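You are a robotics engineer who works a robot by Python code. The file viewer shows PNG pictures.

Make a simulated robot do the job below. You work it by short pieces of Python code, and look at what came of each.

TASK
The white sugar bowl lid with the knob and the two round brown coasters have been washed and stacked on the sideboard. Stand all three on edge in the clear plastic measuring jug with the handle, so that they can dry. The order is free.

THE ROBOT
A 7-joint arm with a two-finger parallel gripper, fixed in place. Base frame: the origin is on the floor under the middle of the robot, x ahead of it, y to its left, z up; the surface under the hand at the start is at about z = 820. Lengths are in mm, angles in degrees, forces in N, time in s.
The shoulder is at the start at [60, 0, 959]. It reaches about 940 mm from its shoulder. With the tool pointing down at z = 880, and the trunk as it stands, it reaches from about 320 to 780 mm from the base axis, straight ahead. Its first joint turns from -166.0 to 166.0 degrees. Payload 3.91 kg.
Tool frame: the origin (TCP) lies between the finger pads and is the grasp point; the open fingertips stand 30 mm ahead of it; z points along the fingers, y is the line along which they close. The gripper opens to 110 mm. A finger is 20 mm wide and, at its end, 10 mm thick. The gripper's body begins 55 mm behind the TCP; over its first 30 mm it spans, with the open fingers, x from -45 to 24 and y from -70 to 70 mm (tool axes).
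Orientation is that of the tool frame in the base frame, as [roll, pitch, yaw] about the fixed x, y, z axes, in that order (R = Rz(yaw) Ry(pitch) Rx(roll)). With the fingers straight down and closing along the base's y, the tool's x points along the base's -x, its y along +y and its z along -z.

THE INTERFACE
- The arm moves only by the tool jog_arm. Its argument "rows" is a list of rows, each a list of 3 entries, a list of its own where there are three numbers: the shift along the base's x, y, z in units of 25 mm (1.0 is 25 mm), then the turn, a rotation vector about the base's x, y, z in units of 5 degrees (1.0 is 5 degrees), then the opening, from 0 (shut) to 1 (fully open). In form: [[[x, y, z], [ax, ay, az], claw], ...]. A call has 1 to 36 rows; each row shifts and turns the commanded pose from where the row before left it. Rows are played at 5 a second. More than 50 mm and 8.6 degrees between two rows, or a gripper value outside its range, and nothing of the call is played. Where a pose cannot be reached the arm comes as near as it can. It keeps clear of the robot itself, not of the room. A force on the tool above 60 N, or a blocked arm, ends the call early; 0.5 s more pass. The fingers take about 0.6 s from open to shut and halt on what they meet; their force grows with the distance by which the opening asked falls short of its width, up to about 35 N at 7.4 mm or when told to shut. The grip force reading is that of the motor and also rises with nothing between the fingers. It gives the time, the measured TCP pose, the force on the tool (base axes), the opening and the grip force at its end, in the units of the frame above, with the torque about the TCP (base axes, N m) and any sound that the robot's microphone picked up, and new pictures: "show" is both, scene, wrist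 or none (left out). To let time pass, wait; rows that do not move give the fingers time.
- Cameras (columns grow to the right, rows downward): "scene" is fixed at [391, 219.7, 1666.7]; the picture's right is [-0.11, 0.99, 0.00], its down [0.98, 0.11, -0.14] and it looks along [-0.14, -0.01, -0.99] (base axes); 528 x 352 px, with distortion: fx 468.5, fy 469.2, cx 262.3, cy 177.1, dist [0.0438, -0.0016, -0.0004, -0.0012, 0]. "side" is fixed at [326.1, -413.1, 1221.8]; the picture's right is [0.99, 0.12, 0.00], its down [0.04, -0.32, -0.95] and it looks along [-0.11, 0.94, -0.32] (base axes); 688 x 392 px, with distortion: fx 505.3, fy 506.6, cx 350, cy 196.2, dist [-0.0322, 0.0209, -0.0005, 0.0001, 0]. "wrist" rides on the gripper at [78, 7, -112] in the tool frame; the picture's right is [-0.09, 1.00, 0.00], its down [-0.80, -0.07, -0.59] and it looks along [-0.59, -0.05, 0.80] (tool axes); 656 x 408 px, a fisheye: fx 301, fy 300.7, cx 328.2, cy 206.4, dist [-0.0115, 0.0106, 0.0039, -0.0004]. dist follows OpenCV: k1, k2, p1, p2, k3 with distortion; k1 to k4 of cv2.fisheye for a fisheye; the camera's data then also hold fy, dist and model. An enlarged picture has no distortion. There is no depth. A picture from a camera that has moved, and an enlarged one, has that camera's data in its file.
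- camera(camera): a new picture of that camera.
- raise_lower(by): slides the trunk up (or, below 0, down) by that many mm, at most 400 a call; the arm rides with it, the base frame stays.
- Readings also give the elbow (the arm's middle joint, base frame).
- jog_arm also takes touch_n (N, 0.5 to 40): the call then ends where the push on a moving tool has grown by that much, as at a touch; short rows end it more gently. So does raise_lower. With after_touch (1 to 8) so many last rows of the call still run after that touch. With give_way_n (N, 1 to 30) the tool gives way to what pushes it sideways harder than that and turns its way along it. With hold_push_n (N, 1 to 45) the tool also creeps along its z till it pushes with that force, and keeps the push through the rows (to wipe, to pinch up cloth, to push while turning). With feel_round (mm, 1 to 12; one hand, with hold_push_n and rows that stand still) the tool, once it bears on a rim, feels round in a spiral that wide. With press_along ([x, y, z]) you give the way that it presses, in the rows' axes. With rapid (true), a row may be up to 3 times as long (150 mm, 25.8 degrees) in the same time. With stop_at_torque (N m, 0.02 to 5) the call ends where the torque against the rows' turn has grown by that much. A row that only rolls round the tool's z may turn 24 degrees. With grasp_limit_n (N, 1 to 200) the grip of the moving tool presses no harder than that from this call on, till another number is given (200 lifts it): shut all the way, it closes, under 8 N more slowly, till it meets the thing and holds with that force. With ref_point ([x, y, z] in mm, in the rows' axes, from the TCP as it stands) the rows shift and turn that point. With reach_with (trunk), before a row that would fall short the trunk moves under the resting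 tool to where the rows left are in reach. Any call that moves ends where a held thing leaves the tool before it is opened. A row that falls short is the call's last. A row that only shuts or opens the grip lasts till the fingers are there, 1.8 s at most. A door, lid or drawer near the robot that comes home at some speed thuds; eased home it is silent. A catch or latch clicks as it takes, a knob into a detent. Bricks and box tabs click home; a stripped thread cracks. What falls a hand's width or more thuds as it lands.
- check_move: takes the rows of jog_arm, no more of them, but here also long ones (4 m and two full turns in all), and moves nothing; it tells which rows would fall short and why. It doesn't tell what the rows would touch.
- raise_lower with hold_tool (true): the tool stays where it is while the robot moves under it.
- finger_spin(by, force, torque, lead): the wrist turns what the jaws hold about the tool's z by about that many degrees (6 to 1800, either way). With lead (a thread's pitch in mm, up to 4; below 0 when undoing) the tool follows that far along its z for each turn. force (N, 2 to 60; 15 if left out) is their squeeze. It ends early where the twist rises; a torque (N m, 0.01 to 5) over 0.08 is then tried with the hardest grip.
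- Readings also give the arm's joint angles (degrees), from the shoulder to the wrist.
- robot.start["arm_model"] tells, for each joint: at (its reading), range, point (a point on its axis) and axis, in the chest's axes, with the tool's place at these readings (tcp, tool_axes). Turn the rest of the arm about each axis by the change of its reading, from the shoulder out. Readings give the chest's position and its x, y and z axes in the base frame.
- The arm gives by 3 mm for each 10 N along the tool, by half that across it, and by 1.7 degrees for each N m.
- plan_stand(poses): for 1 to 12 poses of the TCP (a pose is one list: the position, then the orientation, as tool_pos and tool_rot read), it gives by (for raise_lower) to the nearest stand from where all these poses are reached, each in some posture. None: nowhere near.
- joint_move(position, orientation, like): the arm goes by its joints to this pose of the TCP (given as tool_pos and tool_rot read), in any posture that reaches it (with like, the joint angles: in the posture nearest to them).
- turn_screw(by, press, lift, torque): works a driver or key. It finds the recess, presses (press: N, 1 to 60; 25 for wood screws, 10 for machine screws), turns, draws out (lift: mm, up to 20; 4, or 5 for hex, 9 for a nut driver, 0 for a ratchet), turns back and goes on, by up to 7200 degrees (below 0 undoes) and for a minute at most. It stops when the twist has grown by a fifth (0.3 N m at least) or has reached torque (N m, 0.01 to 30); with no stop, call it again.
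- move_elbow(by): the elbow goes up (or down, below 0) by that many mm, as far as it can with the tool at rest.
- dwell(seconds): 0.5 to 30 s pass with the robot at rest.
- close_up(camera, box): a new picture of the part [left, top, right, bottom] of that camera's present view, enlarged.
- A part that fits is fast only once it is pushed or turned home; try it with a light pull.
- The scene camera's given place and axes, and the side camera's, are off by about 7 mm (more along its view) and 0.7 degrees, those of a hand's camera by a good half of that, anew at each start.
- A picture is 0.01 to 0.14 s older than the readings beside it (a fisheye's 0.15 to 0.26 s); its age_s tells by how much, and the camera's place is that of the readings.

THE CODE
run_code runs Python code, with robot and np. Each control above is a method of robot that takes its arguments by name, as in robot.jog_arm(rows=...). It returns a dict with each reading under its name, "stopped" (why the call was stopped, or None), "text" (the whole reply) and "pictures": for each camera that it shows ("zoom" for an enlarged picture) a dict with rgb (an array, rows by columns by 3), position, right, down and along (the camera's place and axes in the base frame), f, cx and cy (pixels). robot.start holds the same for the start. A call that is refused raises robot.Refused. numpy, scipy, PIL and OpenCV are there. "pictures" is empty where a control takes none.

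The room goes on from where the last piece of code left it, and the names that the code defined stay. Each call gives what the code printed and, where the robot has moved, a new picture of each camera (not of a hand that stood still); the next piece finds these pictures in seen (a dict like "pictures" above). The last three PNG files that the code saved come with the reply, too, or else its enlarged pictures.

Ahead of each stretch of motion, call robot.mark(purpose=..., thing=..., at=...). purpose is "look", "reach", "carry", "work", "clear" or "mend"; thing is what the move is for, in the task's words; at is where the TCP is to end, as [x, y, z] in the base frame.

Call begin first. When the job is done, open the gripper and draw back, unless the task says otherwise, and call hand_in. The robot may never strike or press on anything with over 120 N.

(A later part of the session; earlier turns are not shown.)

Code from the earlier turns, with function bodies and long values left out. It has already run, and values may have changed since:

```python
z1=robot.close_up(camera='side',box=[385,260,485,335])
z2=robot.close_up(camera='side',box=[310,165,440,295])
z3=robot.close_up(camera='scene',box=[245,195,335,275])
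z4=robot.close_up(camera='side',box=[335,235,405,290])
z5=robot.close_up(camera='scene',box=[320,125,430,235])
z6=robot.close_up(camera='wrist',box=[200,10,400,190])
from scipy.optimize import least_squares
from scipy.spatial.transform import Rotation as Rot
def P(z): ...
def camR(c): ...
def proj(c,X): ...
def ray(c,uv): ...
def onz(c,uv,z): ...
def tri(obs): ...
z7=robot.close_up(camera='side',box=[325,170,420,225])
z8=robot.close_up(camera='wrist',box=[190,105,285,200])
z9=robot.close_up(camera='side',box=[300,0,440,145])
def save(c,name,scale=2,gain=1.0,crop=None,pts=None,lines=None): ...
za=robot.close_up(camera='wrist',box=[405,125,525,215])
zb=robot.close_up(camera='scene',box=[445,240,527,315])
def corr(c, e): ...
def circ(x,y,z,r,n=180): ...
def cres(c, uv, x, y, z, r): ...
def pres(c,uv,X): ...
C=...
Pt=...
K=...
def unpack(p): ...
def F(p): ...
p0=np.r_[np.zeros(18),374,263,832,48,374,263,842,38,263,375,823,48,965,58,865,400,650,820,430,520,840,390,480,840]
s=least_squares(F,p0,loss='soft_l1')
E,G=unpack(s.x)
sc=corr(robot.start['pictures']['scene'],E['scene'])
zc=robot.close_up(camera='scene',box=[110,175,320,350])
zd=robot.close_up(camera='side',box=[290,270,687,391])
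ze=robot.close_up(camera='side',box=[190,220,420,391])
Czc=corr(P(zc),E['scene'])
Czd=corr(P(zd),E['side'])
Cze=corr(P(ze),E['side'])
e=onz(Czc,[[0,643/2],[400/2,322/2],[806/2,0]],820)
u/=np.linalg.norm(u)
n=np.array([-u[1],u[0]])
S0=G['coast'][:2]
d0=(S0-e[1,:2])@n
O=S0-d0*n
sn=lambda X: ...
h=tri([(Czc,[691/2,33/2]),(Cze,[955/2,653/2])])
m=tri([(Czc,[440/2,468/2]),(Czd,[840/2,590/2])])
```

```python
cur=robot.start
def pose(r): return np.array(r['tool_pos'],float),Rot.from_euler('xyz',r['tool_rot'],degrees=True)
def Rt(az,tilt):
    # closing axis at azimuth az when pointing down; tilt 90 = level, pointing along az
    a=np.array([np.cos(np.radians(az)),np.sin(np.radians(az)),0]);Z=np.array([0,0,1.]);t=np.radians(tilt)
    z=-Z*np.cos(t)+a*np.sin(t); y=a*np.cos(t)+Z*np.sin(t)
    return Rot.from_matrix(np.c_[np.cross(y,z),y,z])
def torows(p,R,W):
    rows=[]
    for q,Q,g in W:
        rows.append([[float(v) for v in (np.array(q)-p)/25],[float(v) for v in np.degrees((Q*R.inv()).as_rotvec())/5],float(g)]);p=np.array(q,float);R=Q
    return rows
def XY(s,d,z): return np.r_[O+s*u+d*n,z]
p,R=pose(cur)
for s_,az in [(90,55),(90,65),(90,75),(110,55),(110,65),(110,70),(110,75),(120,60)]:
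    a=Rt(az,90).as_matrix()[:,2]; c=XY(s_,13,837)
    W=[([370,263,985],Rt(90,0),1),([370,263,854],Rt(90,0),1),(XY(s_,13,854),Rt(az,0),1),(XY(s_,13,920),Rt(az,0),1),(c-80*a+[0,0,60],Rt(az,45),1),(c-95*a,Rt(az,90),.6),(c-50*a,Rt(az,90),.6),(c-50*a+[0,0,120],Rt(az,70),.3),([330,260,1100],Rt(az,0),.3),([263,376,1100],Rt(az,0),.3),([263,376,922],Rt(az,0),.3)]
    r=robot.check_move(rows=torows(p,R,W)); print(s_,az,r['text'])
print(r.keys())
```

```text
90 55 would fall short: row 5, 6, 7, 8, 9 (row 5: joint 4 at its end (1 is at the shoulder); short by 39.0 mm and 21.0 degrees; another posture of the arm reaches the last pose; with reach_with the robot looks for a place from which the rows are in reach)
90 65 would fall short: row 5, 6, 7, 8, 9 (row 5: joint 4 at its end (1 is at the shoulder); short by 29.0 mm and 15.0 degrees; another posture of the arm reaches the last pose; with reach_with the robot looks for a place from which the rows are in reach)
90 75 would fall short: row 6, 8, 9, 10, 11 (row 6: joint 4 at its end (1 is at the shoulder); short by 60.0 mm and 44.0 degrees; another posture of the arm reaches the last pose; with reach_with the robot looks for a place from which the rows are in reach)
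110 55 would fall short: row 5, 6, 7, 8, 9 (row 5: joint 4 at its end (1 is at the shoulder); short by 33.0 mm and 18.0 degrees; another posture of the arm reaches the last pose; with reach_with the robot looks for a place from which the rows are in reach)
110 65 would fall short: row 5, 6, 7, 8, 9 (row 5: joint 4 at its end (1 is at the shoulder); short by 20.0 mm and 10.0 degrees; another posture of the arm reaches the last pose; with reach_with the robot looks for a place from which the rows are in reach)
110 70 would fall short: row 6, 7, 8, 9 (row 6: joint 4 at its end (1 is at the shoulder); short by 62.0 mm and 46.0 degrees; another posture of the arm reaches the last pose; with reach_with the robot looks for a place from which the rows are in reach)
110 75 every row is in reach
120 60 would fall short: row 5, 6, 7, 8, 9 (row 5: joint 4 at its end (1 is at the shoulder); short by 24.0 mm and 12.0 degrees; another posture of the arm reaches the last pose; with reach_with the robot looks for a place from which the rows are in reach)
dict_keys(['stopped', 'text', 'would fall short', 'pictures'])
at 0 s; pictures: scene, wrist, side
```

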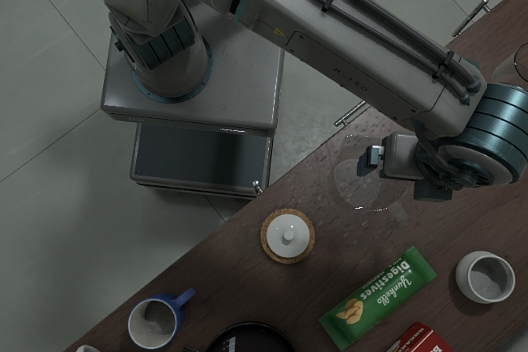

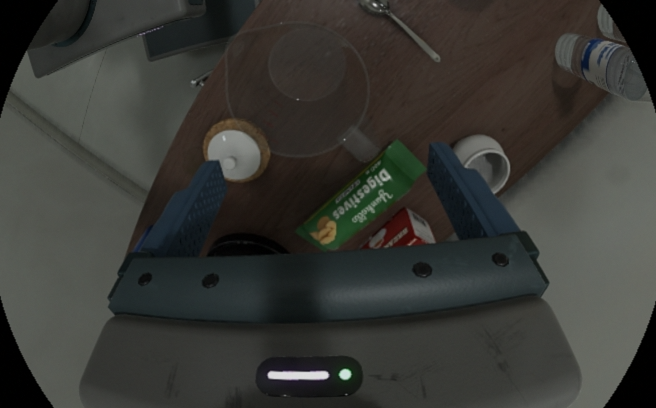

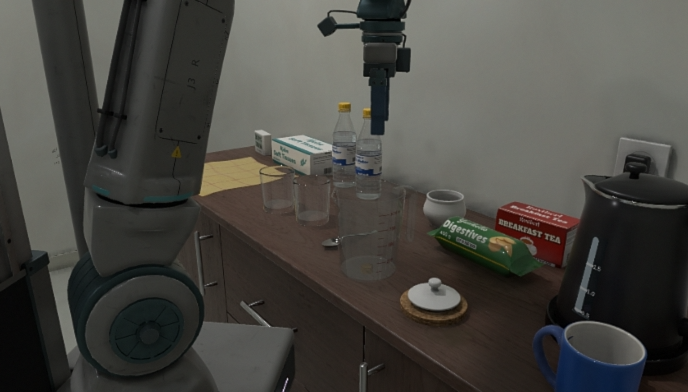

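```python
AM=robot.start['arm_model'];q0=np.array(AM['at']);AP=np.array(AM['point']);AX=np.array(AM['axis']);RG=np.array(AM['range'])
def fk(q,chest=np.array([0.2,0.9,958.9])):
    Rm=np.eye(3);t=np.zeros(3);pts=[]
    for i in range(7):
        pts.append(Rm@AP[i]+t+chest)
        Ri=Rot.from_rotvec(AX[i]/np.linalg.norm(AX[i])*np.radians(q[i]-q0[i])).as_matrix()
        t=t+Rm@(AP[i]-Ri@AP[i]);Rm=Rm@Ri
    return Rm@np.array(AM['tcp'])+t+chest,Rot.from_matrix(Rm@np.array(AM['tool_axes']).T),np.array(pts)
for q4 in (120,130,140,145,147):
    q=q0.copy();q[3]=q4;_,_,pts=fk(q);print(q4,np.linalg.norm(pts[5]-pts[1]))
Sh=np.array([60.2,0.7,959])
for s_ in (100,115,130):
    for az in (60,65,70,75,80,85,90):
        a=Rt(az,90).as_matrix()[:,2]; c=XY(s_,13,837)
        o=[]
        for tilt,pp in [(0,c+[0,0,17]),(20,c-10*a+[0,0,70]),(45,c-50*a+[0,0,55]),(60,c-70*a+[0,0,35]),(75,c-85*a+[0,0,15]),(90,c-90*a),(90,c-50*a),(80,c-50*a+[0,0,50]),(60,c-30*a+[0,0,110])]:
            Wc=pp-205*Rt(az,tilt).as_matrix()[:,2];o.append(round(np.linalg.norm(Wc-Sh)))
        print(s_,az,o,np.round(c-255*a))
```

```text
120 431.26495535712917
130 378.0195501584696
140 321.9664468476596
145 293.03192568883384
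147 281.30845298475776
100 60 [366, 324, 242, 216, 220, 246, 247, 218, 242] [257. -84. 837.]
100 65 [366, 329, 257, 237, 244, 268, 266, 239, 259] [277. -94. 837.]
100 70 [366, 334, 273, 259, 267, 291, 286, 261, 275] [ 297. -103.  837.]
100 75 [366, 340, 289, 280, 291, 314, 306, 283, 292] [ 318. -110.  837.]
100 80 [366, 345, 306, 302, 315, 337, 326, 304, 310] [ 340. -114.  837.]
100 85 [366, 352, 322, 323, 338, 359, 346, 325, 327] [ 362. -117.  837.]
100 90 [366, 358, 339, 343, 360, 381, 366, 346, 344] [ 384. -118.  837.]
115 60 [371, 331, 254, 230, 234, 259, 259, 231, 254] [268. -95. 837.]
115 65 [371, 336, 269, 251, 258, 281, 279, 253, 271] [ 287. -105.  837.]
115 70 [371, 342, 285, 273, 282, 304, 299, 275, 288] [ 308. -114.  837.]
115 75 [371, 347, 302, 294, 305, 327, 319, 297, 305] [ 329. -120.  837.]
115 80 [371, 353, 318, 315, 329, 350, 339, 318, 322] [ 351. -125.  837.]
115 85 [371, 360, 334, 336, 352, 373, 359, 339, 339] [ 373. -128.  837.]
115 90 [371, 366, 351, 357, 374, 395, 379, 360, 356] [ 395. -129.  837.]
130 60 [377, 339, 265, 244, 248, 272, 271, 245, 266] [ 278. -105.  837.]
130 65 [377, 344, 281, 265, 272, 295, 291, 267, 283] [ 298. -116.  837.]
130 70 [377, 350, 297, 287, 296, 318, 312, 289, 300] [ 318. -124.  837.]
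130 75 [377, 356, 314, 308, 320, 341, 332, 310, 317] [ 340. -131.  837.]
130 80 [377, 362, 330, 329, 343, 364, 352, 332, 335] [ 361. -136.  837.]
130 85 [377, 368, 347, 350, 366, 386, 372, 353, 352] [ 383. -139.  837.]
130 90 [377, 375, 363, 370, 388, 408, 392, 373, 369] [ 406. -140.  837.]
at 0 s; pictures: none, as the robot has not moved
```

```python
from scipy.interpolate import CubicSpline, PchipInterpolator
def path(WP,N,ease=True):
    # WP rows: x,y,z,az,tilt,grip ; smooth curve with eased timing
    WP=np.array(WP,float); dd=np.diff(WP,axis=0)
    L=np.r_[0,np.cumsum(np.sqrt((dd[:,:3]**2).sum(1)+(3*dd[:,3])**2+(3*dd[:,4])**2)+1e-6)]
    f=PchipInterpolator(L/L[-1],WP); t=np.arange(1,N+1)/N
    if ease: t=0.25*t+0.75*(1-np.cos(np.pi*t))/2
    return f(t)
def toW(T): return [(x[:3],Rt(x[3],x[4]),float(np.clip(x[5],0,1))) for x in T]
def show(r):
    print({k:r[k] for k in ('stopped','time_s','tool_pos','tool_rot','wrist_force','moment','grip_width','finger_force','joint angles','elbow','chest position') if k in r})
s_,az=125,75
a=Rt(az,90).as_matrix()[:,2]; c=XY(s_,13,837)
p,R=pose(cur)
W=[([370,263,965],Rt(90,0),1),([370,263,854],Rt(90,0),1),(XY(s_,13,854),Rt(az,0),1),(XY(s_,13,900),Rt(az,0),1),(c-10*a+[0,0,70],Rt(az,20),1),(c-50*a+[0,0,55],Rt(az,45),1),(c-85*a+[0,0,15],Rt(az,75),1),(c-90*a,Rt(az,90),.6),(c-50*a,Rt(az,90),.6),(c-50*a+[0,0,50],Rt(az,80),.3),(c-30*a+[0,0,110],Rt(az,60),.3),([330,260,1100],Rt(az,10),.3),([263,376,1085],Rt(az,0),.3),([263,376,927],Rt(az,0),.3)]
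print(robot.check_move(rows=torows(p,R,W))['text'])
T=path([[*p,90,0,1],[335,310,1055,90,0,1],[366,268,1000,90,0,1],[370,263,945,90,0,1]],10)
robot.mark(purpose='reach',thing='the stack of two brown coasters and the sugar bowl lid',at=[370,263,854])
cur=robot.jog_arm(rows=torows(p,R,toW(T)));show(cur);print(cur['text'])
cmd=T[-1].copy()
```

```text
every row is in reach
{'stopped': None, 'time_s': 2.5, 'tool_pos': [370.9, 262.6, 945.7], 'tool_rot': [-179.9, 0.0, -180.0], 'wrist_force': [-0.6, -0.3, 1.1], 'moment': [-0.02, 0.02, 0.01], 'grip_width': 110.5, 'finger_force': 0.0, 'joint angles': [-25.4, 10.3, 16.5, 116.4, -3.6, 53.8, 43.8], 'elbow': [146.9, 56.6, 1327.0], 'chest position': [0.1, 0.8, 958.9]}
time_s: 2.5
tool_pos: [370.9, 262.6, 945.7]
tool_rot: [-179.9, 0.0, -180.0]
wrist_force: [-0.6, -0.3, 1.1]
moment: [-0.02, 0.02, 0.01]
grip_width: 110.5
finger_force: 0.0
joint angles: [-25.4, 10.3, 16.5, 116.4, -3.6, 53.8, 43.8]
elbow: [146.9, 56.6, 1327.0]
joints allow a turn about the tool's z of: [130.0, -280.0]
trunk travel left (down, up): [-404.0, 206.0]
chest position: [0.1, 0.8, 958.9]
chest axes: [[1.0, 0.0, 0.0001], [0.0, 1.0, -0.0001], [-0.0001, 0.0001, 1.0]]
at 3 s; pictures: scene, wrist, side
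```

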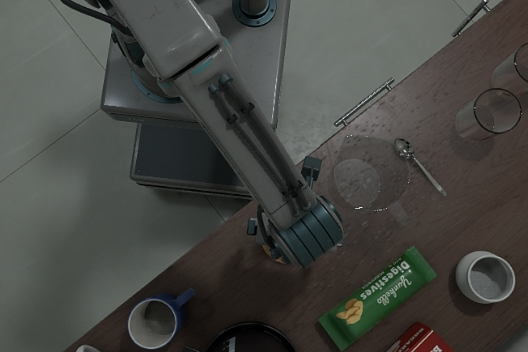

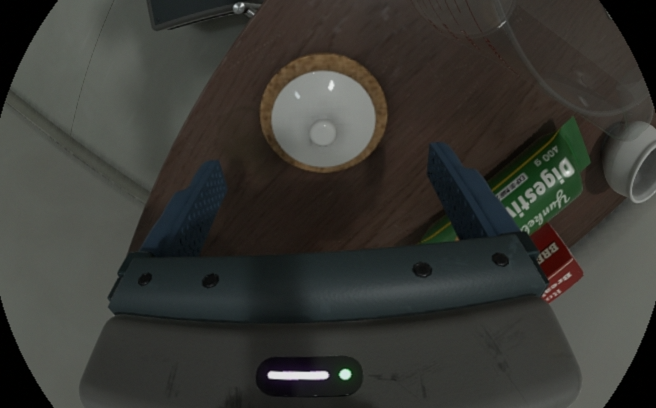

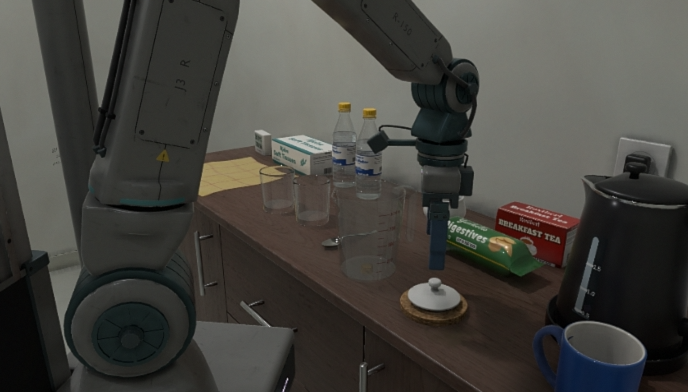

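```python
y1=robot.close_up(camera='wrist',box=[250,45,400,180])
y2=robot.close_up(camera='side',box=[390,235,480,330])
y3=robot.close_up(camera='scene',box=[320,125,450,230])
save(P(y1),'a.png',1.5,1.6,lines=[proj(corr(P(y1),E['wrist']),circ(*G[k])) for k in('coast','lid')])
save(P(y2),'b.png',2,1.8)
save(P(y3),'c.png',2,1.8,lines=[proj(corr(P(y3),E['scene']),circ(*G[k])) for k in('jb','jt')])
```

```text
at 3 s; pictures: a.png, b.png, c.png
```

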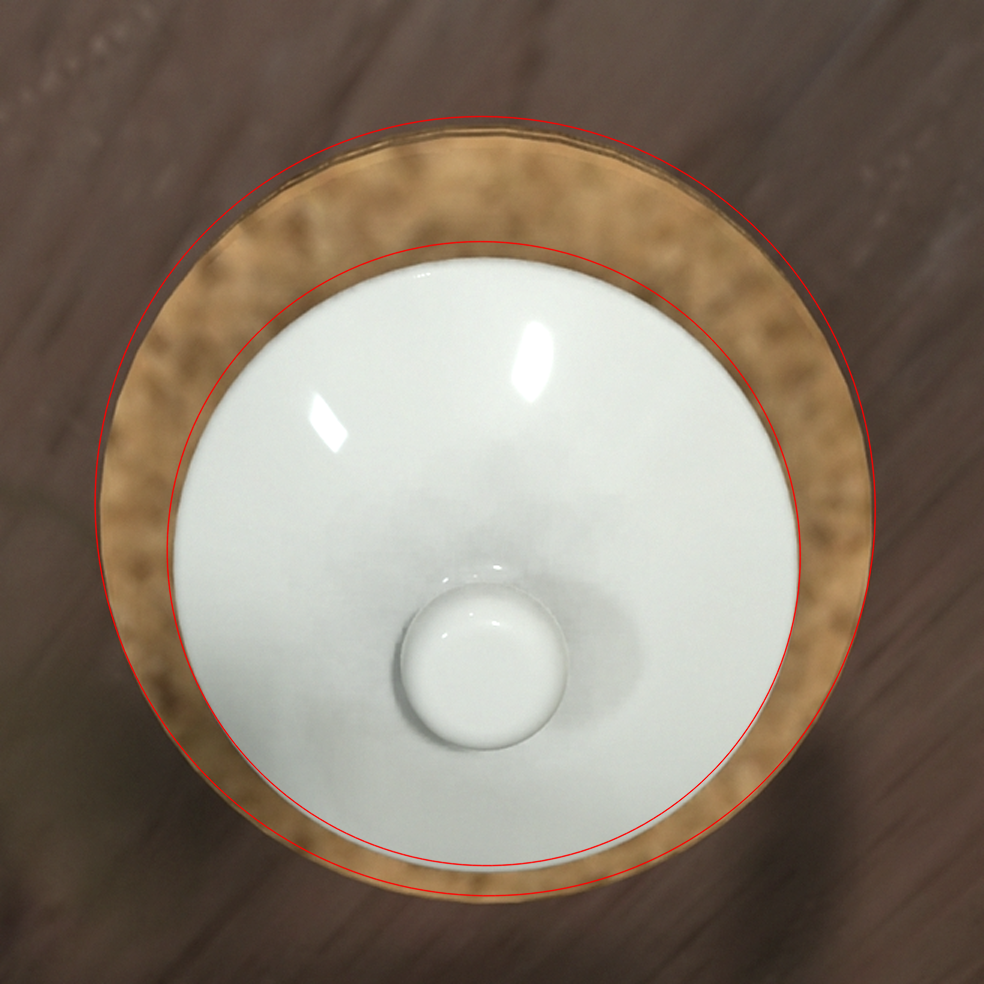

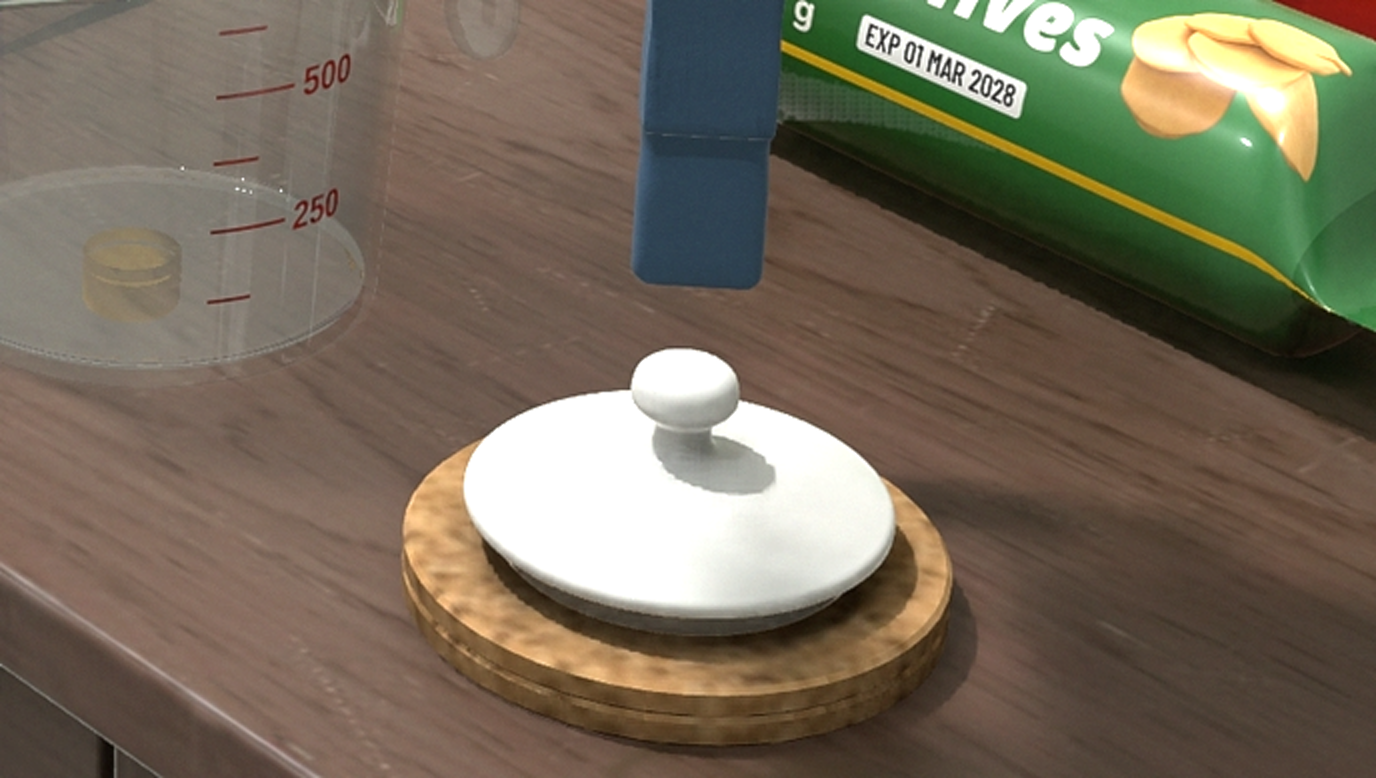

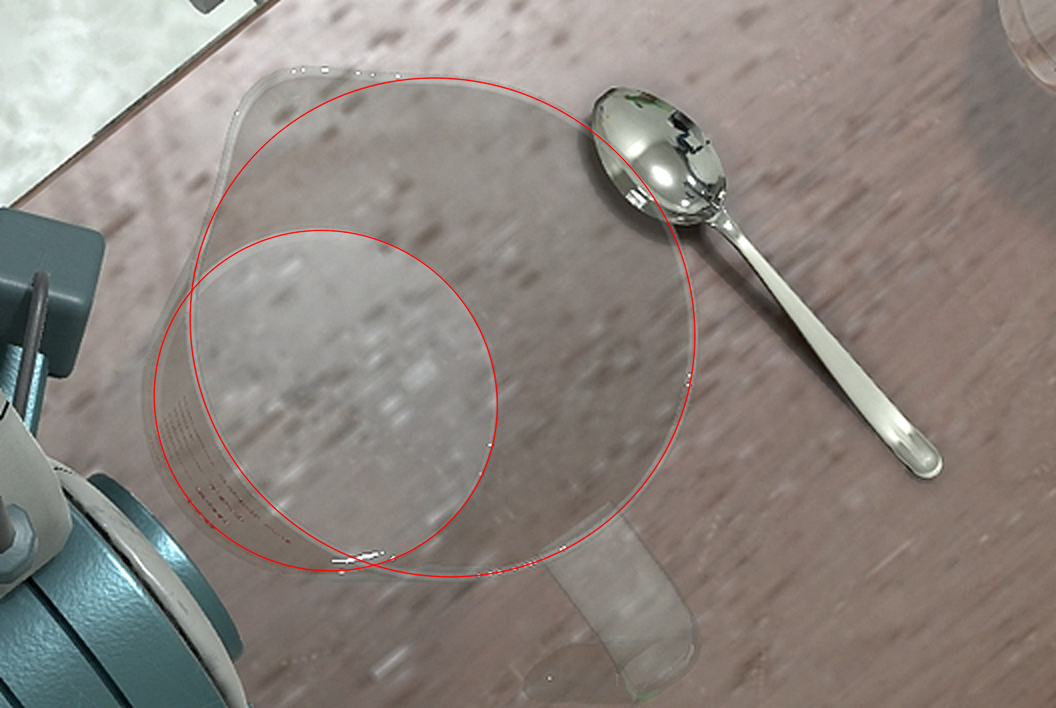

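```python
k=lambda pts,s:[((x+.5)/s-.5,(y+.5)/s-.5) for x,y in pts]
C+=[('wrist',P(y1),'coast',k([(100,510),(872,510),(485,137),(490,903)],1.5),0.25),
    ('wrist',P(y1),'lid',k([(174,560),(798,560),(482,257),(487,871)],1.5),0.25)]
Pt+=[('wrist',P(y1),'knob',k([(484,666)],1.5)[0],0.3)]
K+=[('side',P(y2),k([(696,287)],2)[0],[370.9,198,915.7],0.5),('side',P(y2),k([(708,137)],2)[0],[370.9,193,945.7],3)]
s=least_squares(F,s.x,loss='soft_l1'); E,G=unpack(s.x)
print(E);print(G);print(np.round(F(s.x),1))
print(np.sqrt(np.diag(np.linalg.inv(s.jac.T@s.jac)))[18:])
c1=corr(P(z1),E['side'])
x,y,z,r_=G['coast']
save(P(z1),'a.png',2,1.5,lines=[proj(c1,circ(x,y,zz,r_))[90:180] for zz in (z,z-5.5,z-11)]+[proj(c1,circ(*G['lid'])),proj(c1,circ(x,y,z,31))[90:180],proj(c1,circ(*G['lid'][:2],G['lid'][2]+9,6))])
```

```text
{'scene': array([ -0.26,  -5.66, -23.28,  -0.11,  -0.1 ,  -0.39]), 'side': array([ 7.04,  1.81,  0.09, -0.02, -0.54, -0.39]), 'wrist': array([ 1.11, -0.88,  4.56, -0.04,  0.51, -0.18])}
{'coast': array([372.7 , 263.32, 830.99,  49.52]), 'lid': array([372.78, 263.28, 840.72,  38.84]), 'jb': array([263.95, 376.44, 825.34,  47.23]), 'jt': array([263.95, 376.44, 965.16,  58.2 ]), 'knob': array([372.78, 263.28, 862.82]), 'knot': array([363.73, 660.81, 820.14]), 'pk': array([411.07, 529.01, 851.08]), 'pk2': array([364.  , 484.71, 849.48])}
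[ 0.1  0.7  0.5  1.1  1.6 -1.3 -1.5 -0.5  1.4 -0.1 -0.   0.2 -0.7  0.9
  1.  -0.2  0.  -1.  -0.8 -0.4  0.2  1.3  1.   1.  -0.  -0.2 -0.2 -0.
  0.8 -0.2  0.3 -0.1  0.3  0.1 -0.6 -0.3  0.7  0.2 -0.7 -0.1 -0.8 -0.3
  1.  -0.4  0.3  0.6 -0.3 -0.3  0.  -0.2 -0.8 -1.2  0.9  1.  -0.8 -0.7
  0.1 -0.3  0.7  0.1  1.4  0.2  0.1 -0.2  0.2 -1.7  0.5  0.3 -0.4  0.
  0.2 -0.7  0.2 -0.6  0.   0.2 -0.2 -0.2 -0.1 -0.1 -0.7  0.2  0.  -0.2
  0.  -0.1 -0.2 -0.1 -0.2  0.2  0.1  0.1  0.   0.1  0.  -0.  -0.1 -0.
  0.8  0.2  0.4 -0.3 -0.2 -0.  -0.6 -0.1 -0.3  0.4  0.1  0.1 -0.3  0.1
  0.4 -1.3 -0.   0.3 -0.4  0.   0.2  0.4 -0.2 -0.1 -0.7  0.4 -0.5  0.4
  0.5  0.  -0.4 -0.1 -0.2  0.4 -0.4  0.1  2.4 -0.3 -0.3  0.4  0.1  0.3
 -0.1 -1.4 -3.3 -0.3 -0.2 -0.9  1.8  0.5  0.  -0.  -1.2 -0.9  0.5 -0.4
  1.2 -0.1  2.1 -0.7 -0.1]
[0.52 0.44 0.79 0.17 0.51 0.43 0.87 0.17 0.53 0.56 0.93 0.23 0.49 0.21
 0.78 1.25 1.46 1.23 1.16 1.18 2.22 0.99 1.04 1.33]
at 3 s; pictures: a.png
```

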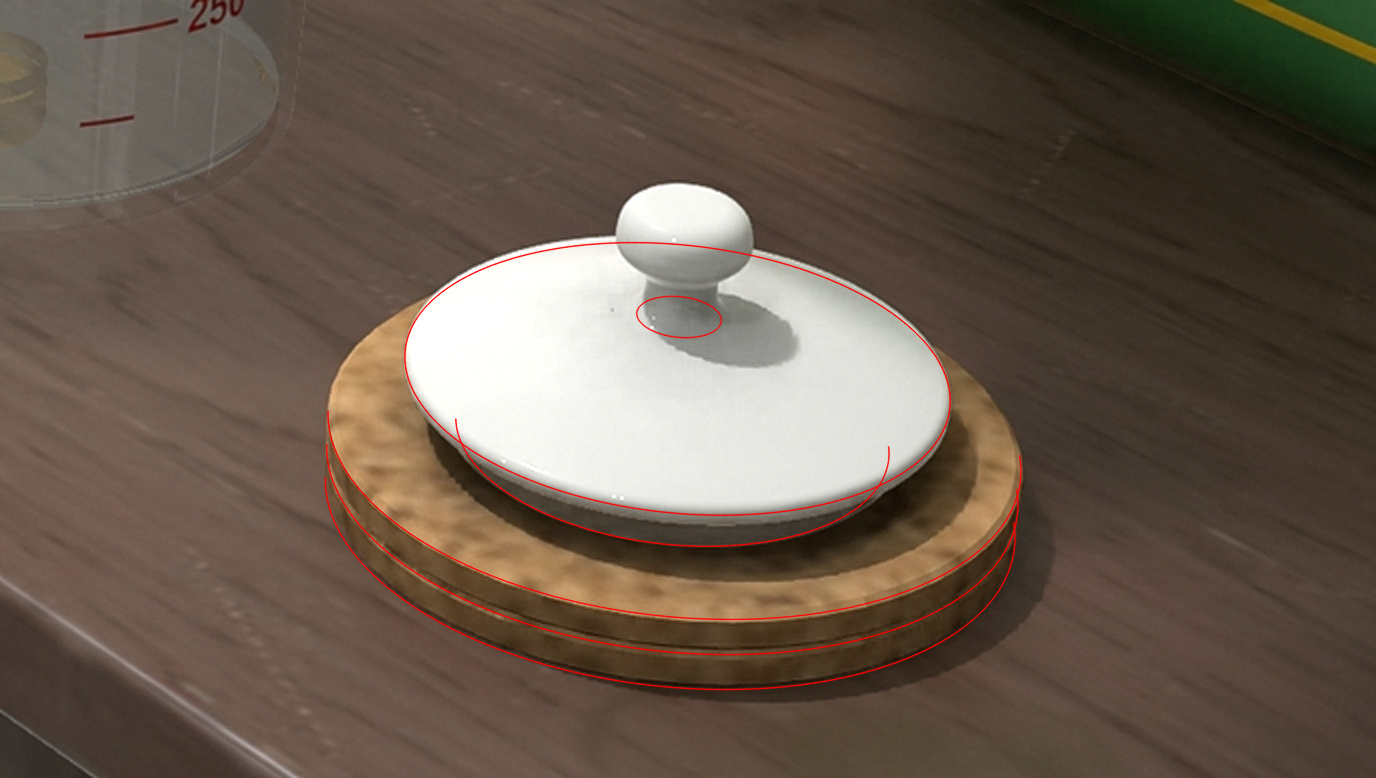

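```python
def go(WP,N,ease=True,extra=None,start=None,**kw):
    global cur,cmd
    st=cmd.copy() if start is None else np.array(start,float)
    T=path([st]+[list(w) for w in WP],N,ease)
    if extra is not None: T=np.vstack([T,extra])
    rows=torows(st[:3],Rt(st[3],st[4]),toW(T))
    cur=robot.jog_arm(rows=rows,**kw); cmd=T[-1].copy(); show(cur); print('cmd',cmd)
    return cur
go([[372,263.5,900,90,0,1],[372,263.5,851.5,90,0,1]],8)
if cur['stopped'] is None and abs(cur['wrist_force'][2])<4 and cur['tool_pos'][2]<853:
    cur=robot.jog_arm(rows=[[[0,0,0],[0,0,0],0.80]],grasp_limit_n=14);cmd[5]=0.80;show(cur)
y4=robot.close_up(camera='side',box=[390,245,480,340])
y5=robot.close_up(camera='wrist',box=[190,60,470,290])
```

```text
{'stopped': None, 'time_s': 4.6, 'tool_pos': [373.7, 264.2, 851.7], 'tool_rot': [-179.9, 0.0, -180.0], 'wrist_force': [0.0, -0.7, -0.2], 'moment': [0.04, 0.0, 0.02], 'grip_width': 110.5, 'finger_force': 0.1, 'joint angles': [-27.3, 19.8, 14.8, 121.9, -7.8, 39.2, 47.4], 'elbow': [199.8, 82.1, 1303.9], 'chest position': [0.2, 0.8, 958.9]}
cmd [372.  263.5 851.5  90.    0.    1. ]
{'stopped': None, 'time_s': 5.5, 'tool_pos': [373.8, 264.4, 851.6], 'tool_rot': [-179.8, 0.0, -180.0], 'wrist_force': [-0.3, -0.7, 0.6], 'moment': [0.01, 0.02, 0.01], 'grip_width': 98.4, 'finger_force': 13.4, 'joint angles': [-27.4, 19.8, 14.8, 121.8, -7.9, 39.3, 47.5], 'elbow': [201.1, 81.1, 1306.0], 'chest position': [0.2, 0.8, 958.9]}
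at 6 s; pictures: scene, wrist, side, 033_zoom.png, 034_zoom.png
```

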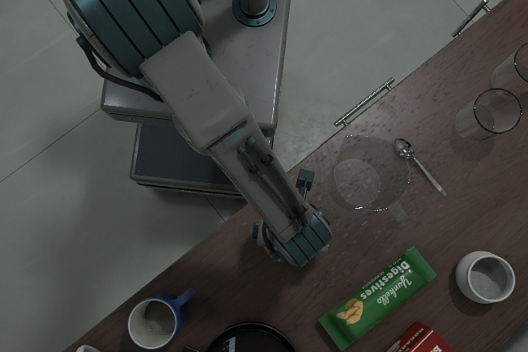

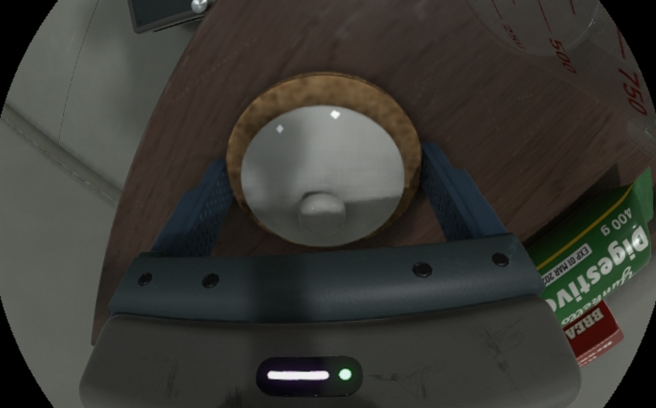

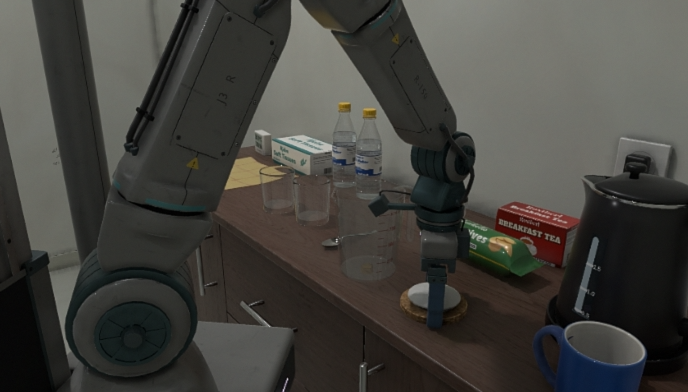

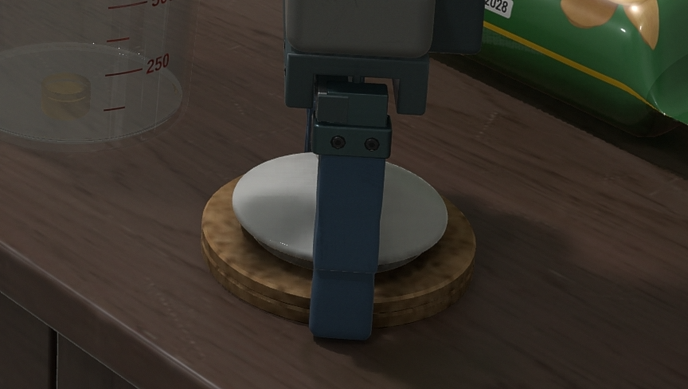

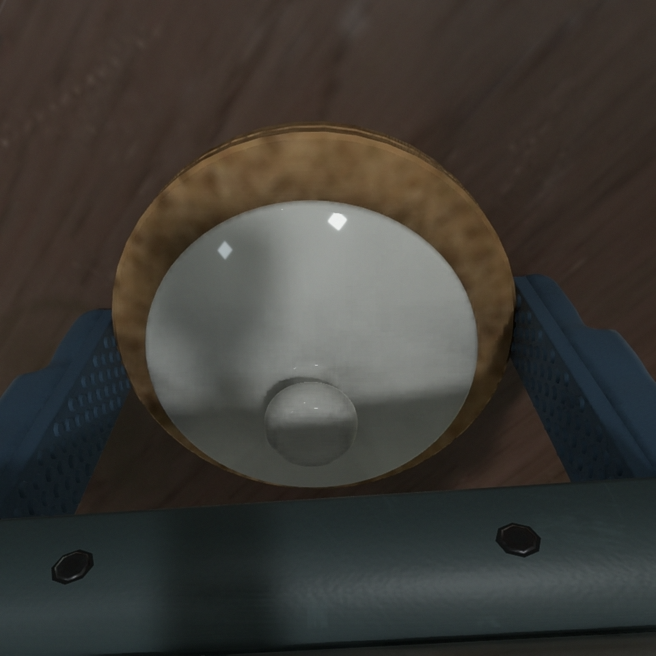

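```python
Czc=corr(P(zc),E['scene']);Czd=corr(P(zd),E['side']);Cze=corr(P(ze),E['side'])
print('scene',[sn(x) for x in onz(Czc,k([[0,643],[400,322],[806,0]],2),818)])
print('edge side',[sn(x) for x in onz(Cze,k([[1340,680],[1000,452],[560,160]],2),819)])
y6=robot.close_up(camera='wrist',box=[60,0,230,330])
cw=corr(P(y6),E['wrist'])
save(P(y6),'a.png',1.5,1.6,lines=[proj(cw,[XY(s_,d,819) for s_ in np.linspace(-20,200,12)]) for d in(0,)],pts=proj(cw,[XY(s_,d,819) for s_ in (0,50,100,125,150) for d in (0,5)]))
```

```text
scene [array([394.63,   4.42, 818.  ]), array([172.02,   2.14, 818.  ]), array([-63.27,   1.11, 818.  ])]
edge side [array([114.12,   4.17, 819.  ]), array([-28.51,   2.96, 819.  ]), array([-303.61,   -0.84,  819.  ])]
at 6 s; pictures: a.png
```

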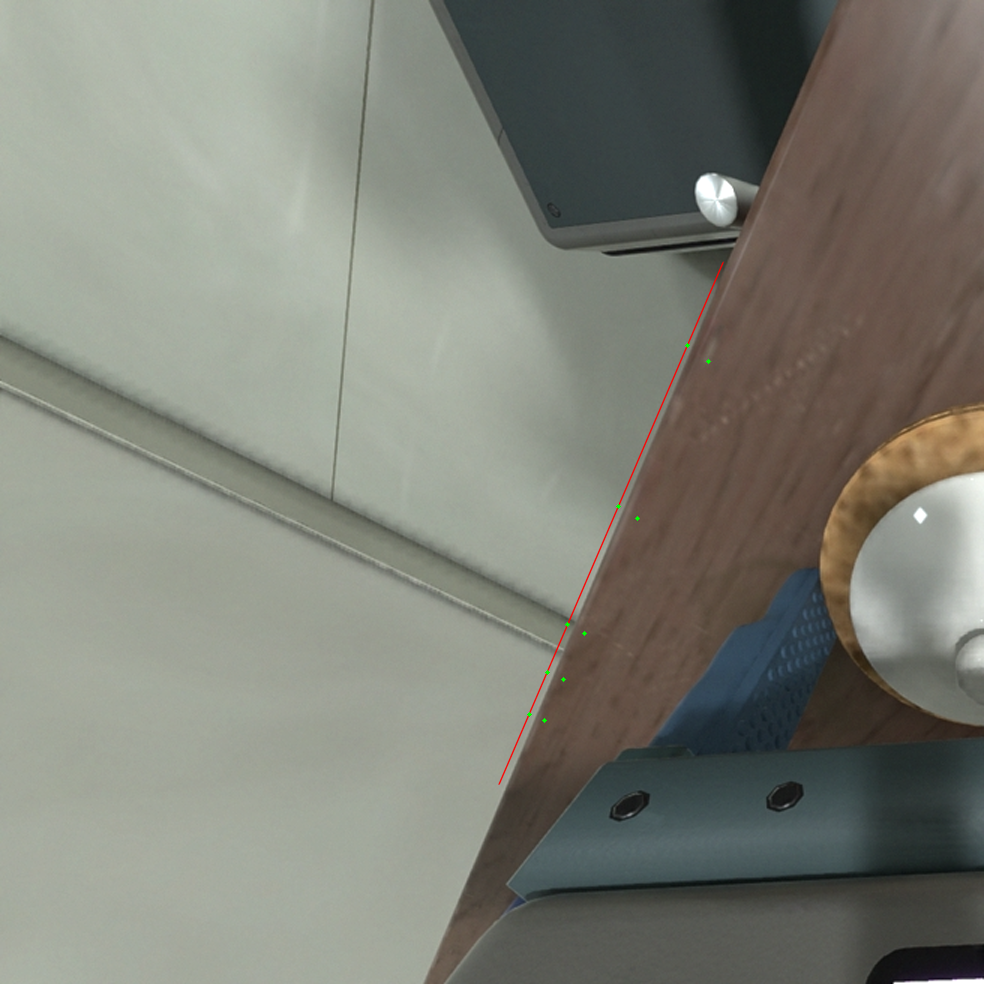

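```python
tg=XY(125,15,851.5)
robot.mark(purpose='carry',thing='the stack of coasters and lid, to overhang the sideboard edge',at=[float(v) for v in tg])
go([[371.5,259,860,89.5,0,.8],[384,195,864,82,0,.8],[*XY(122,17,861),75.5,0,.8],[*XY(125,15,856),75,0,.8]],11)
print(sn(cur['tool_pos']))
y7=robot.close_up(camera='wrist',box=[190,20,470,290])
y8=robot.close_up(camera='side',box=[400,300,540,391])
cw=corr(P(y7),E['wrist'])
save(P(y7),'a.png',1.5,1.6,lines=[proj(cw,[XY(s_,d,819) for s_ in np.linspace(20,200,12)]) for d in(2,)]+[proj(cw,circ(*cur['tool_pos'][:2],cur['tool_pos'][2]-20.6,49.5))])
save(P(y8),'b.png',1.5,1.8)
```

```text
{'stopped': 'stopped in row 8: the held thing left the tool; the commanded pose is now the measured one', 'time_s': 7.3, 'tool_pos': [396.1, 153.0, 864.4], 'tool_rot': [179.6, 0.1, 168.1], 'wrist_force': [-0.2, -0.8, 0.6], 'moment': [0.05, -0.04, 0.06], 'grip_width': 95.2, 'finger_force': 0.0, 'joint angles': [-15.4, 13.1, 9.7, 128.9, -2.9, 38.0, 39.1], 'elbow': [177.0, 42.2, 1323.9], 'chest position': [0.2, 0.5, 958.9]}
cmd [403.52 120.41 856.    75.     0.     0.8 ]
[ 96.67  32.73 864.4 ]
at 7 s; pictures: scene, wrist, side, a.png, b.png
```

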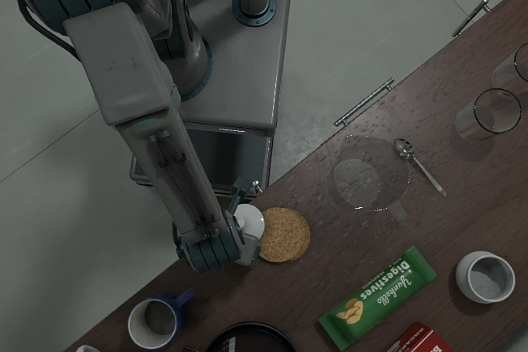

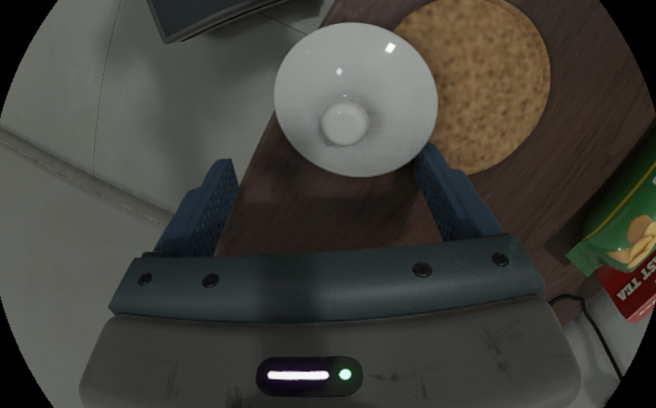

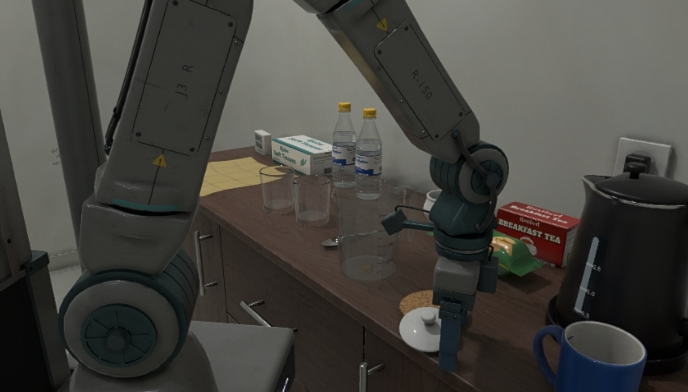

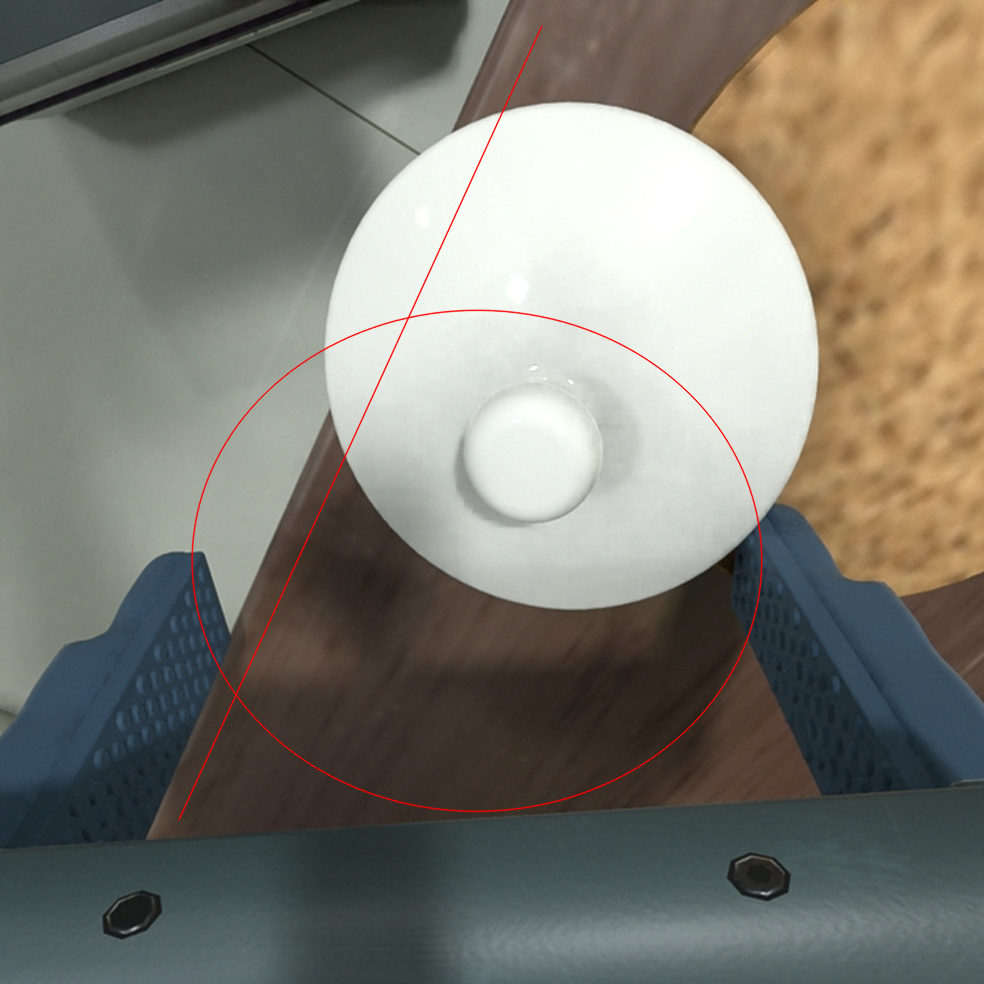

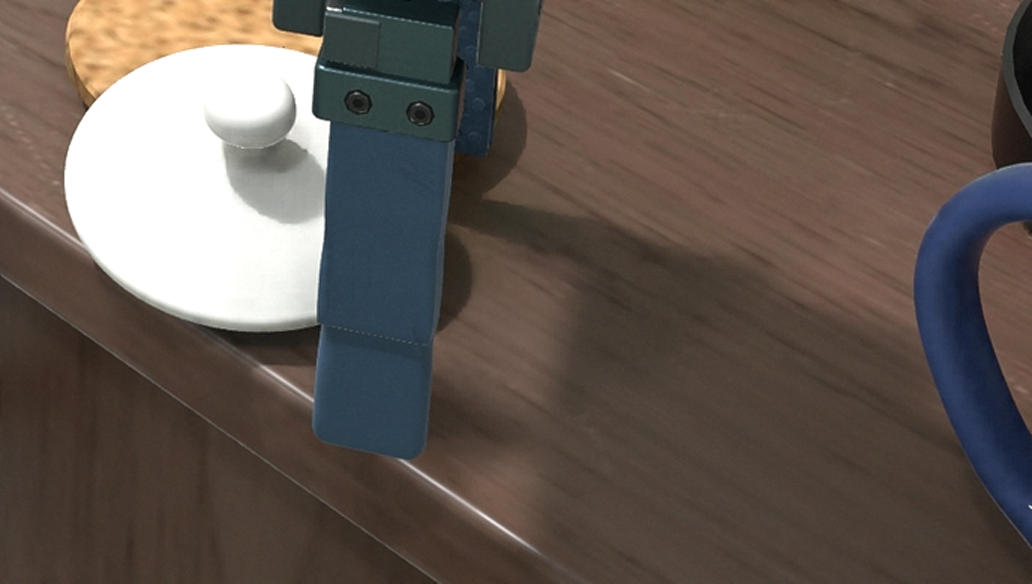

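```python
print(cur['text'])
w=robot.camera(camera='wrist');print(w['text']);print({a:b for a,b in w['pictures']['wrist'].items() if a!='rgb'})
x1=robot.close_up(camera='wrist',box=[250,0,570,200])
x2=robot.close_up(camera='side',box=[385,275,490,375])
x3=robot.close_up(camera='scene',box=[215,185,325,275])
print({a:b for a,b in P(x1).items() if a!='rgb'},P(y7)['position'])
save(P(x1),'a.png',1.5,1.4);save(P(x2),'b.png',2,1.6);save(P(x3),'c.png',2,1.6)
```

```text
time_s: 7.3
tool_pos: [396.1, 153.0, 864.4]
tool_rot: [179.6, 0.1, 168.1]
wrist_force: [-0.2, -0.8, 0.6]
moment: [0.05, -0.04, 0.06]
grip_width: 95.2
finger_force: 0.0
joint angles: [-15.4, 13.1, 9.7, 128.9, -2.9, 38.0, 39.1]
elbow: [177.0, 42.2, 1323.9]
joints allow a turn about the tool's z of: [200.0, -270.0]
trunk travel left (down, up): [-404.0, 206.0]
chest position: [0.2, 0.5, 958.9]
chest axes: [[1.0, -0.0001, 0.0001], [0.0001, 1.0, 0.0002], [-0.0001, -0.0002, 1.0]]
stopped in row 8: the held thing left the tool; the commanded pose is now the measured one
taken
{'position': array([320.6, 174.3, 975.3]), 'right': array([0.29, 0.96, 0.  ]), 'down': array([ 0.77, -0.24,  0.59]), 'along': array([ 0.57, -0.17, -0.8 ]), 'f': 301.0, 'cx': 328.2, 'cy': 206.4, 'fy': 300.7, 'dist': array([-0.01,  0.01,  0.  , -0.  ]), 'model': 'fisheye', 'age_s': 0.222}
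{'position': array([320.6, 174.3, 975.3]), 'right': array([0.29, 0.96, 0.  ]), 'down': array([ 0.77, -0.24,  0.59]), 'along': array([ 0.57, -0.17, -0.8 ]), 'f': 397.6, 'cx': 127.2, 'cy': 558.1, 'age_s': 0.222} [320.6 173.9 975.5]
at 8 s; pictures: a.png, b.png, c.png
```

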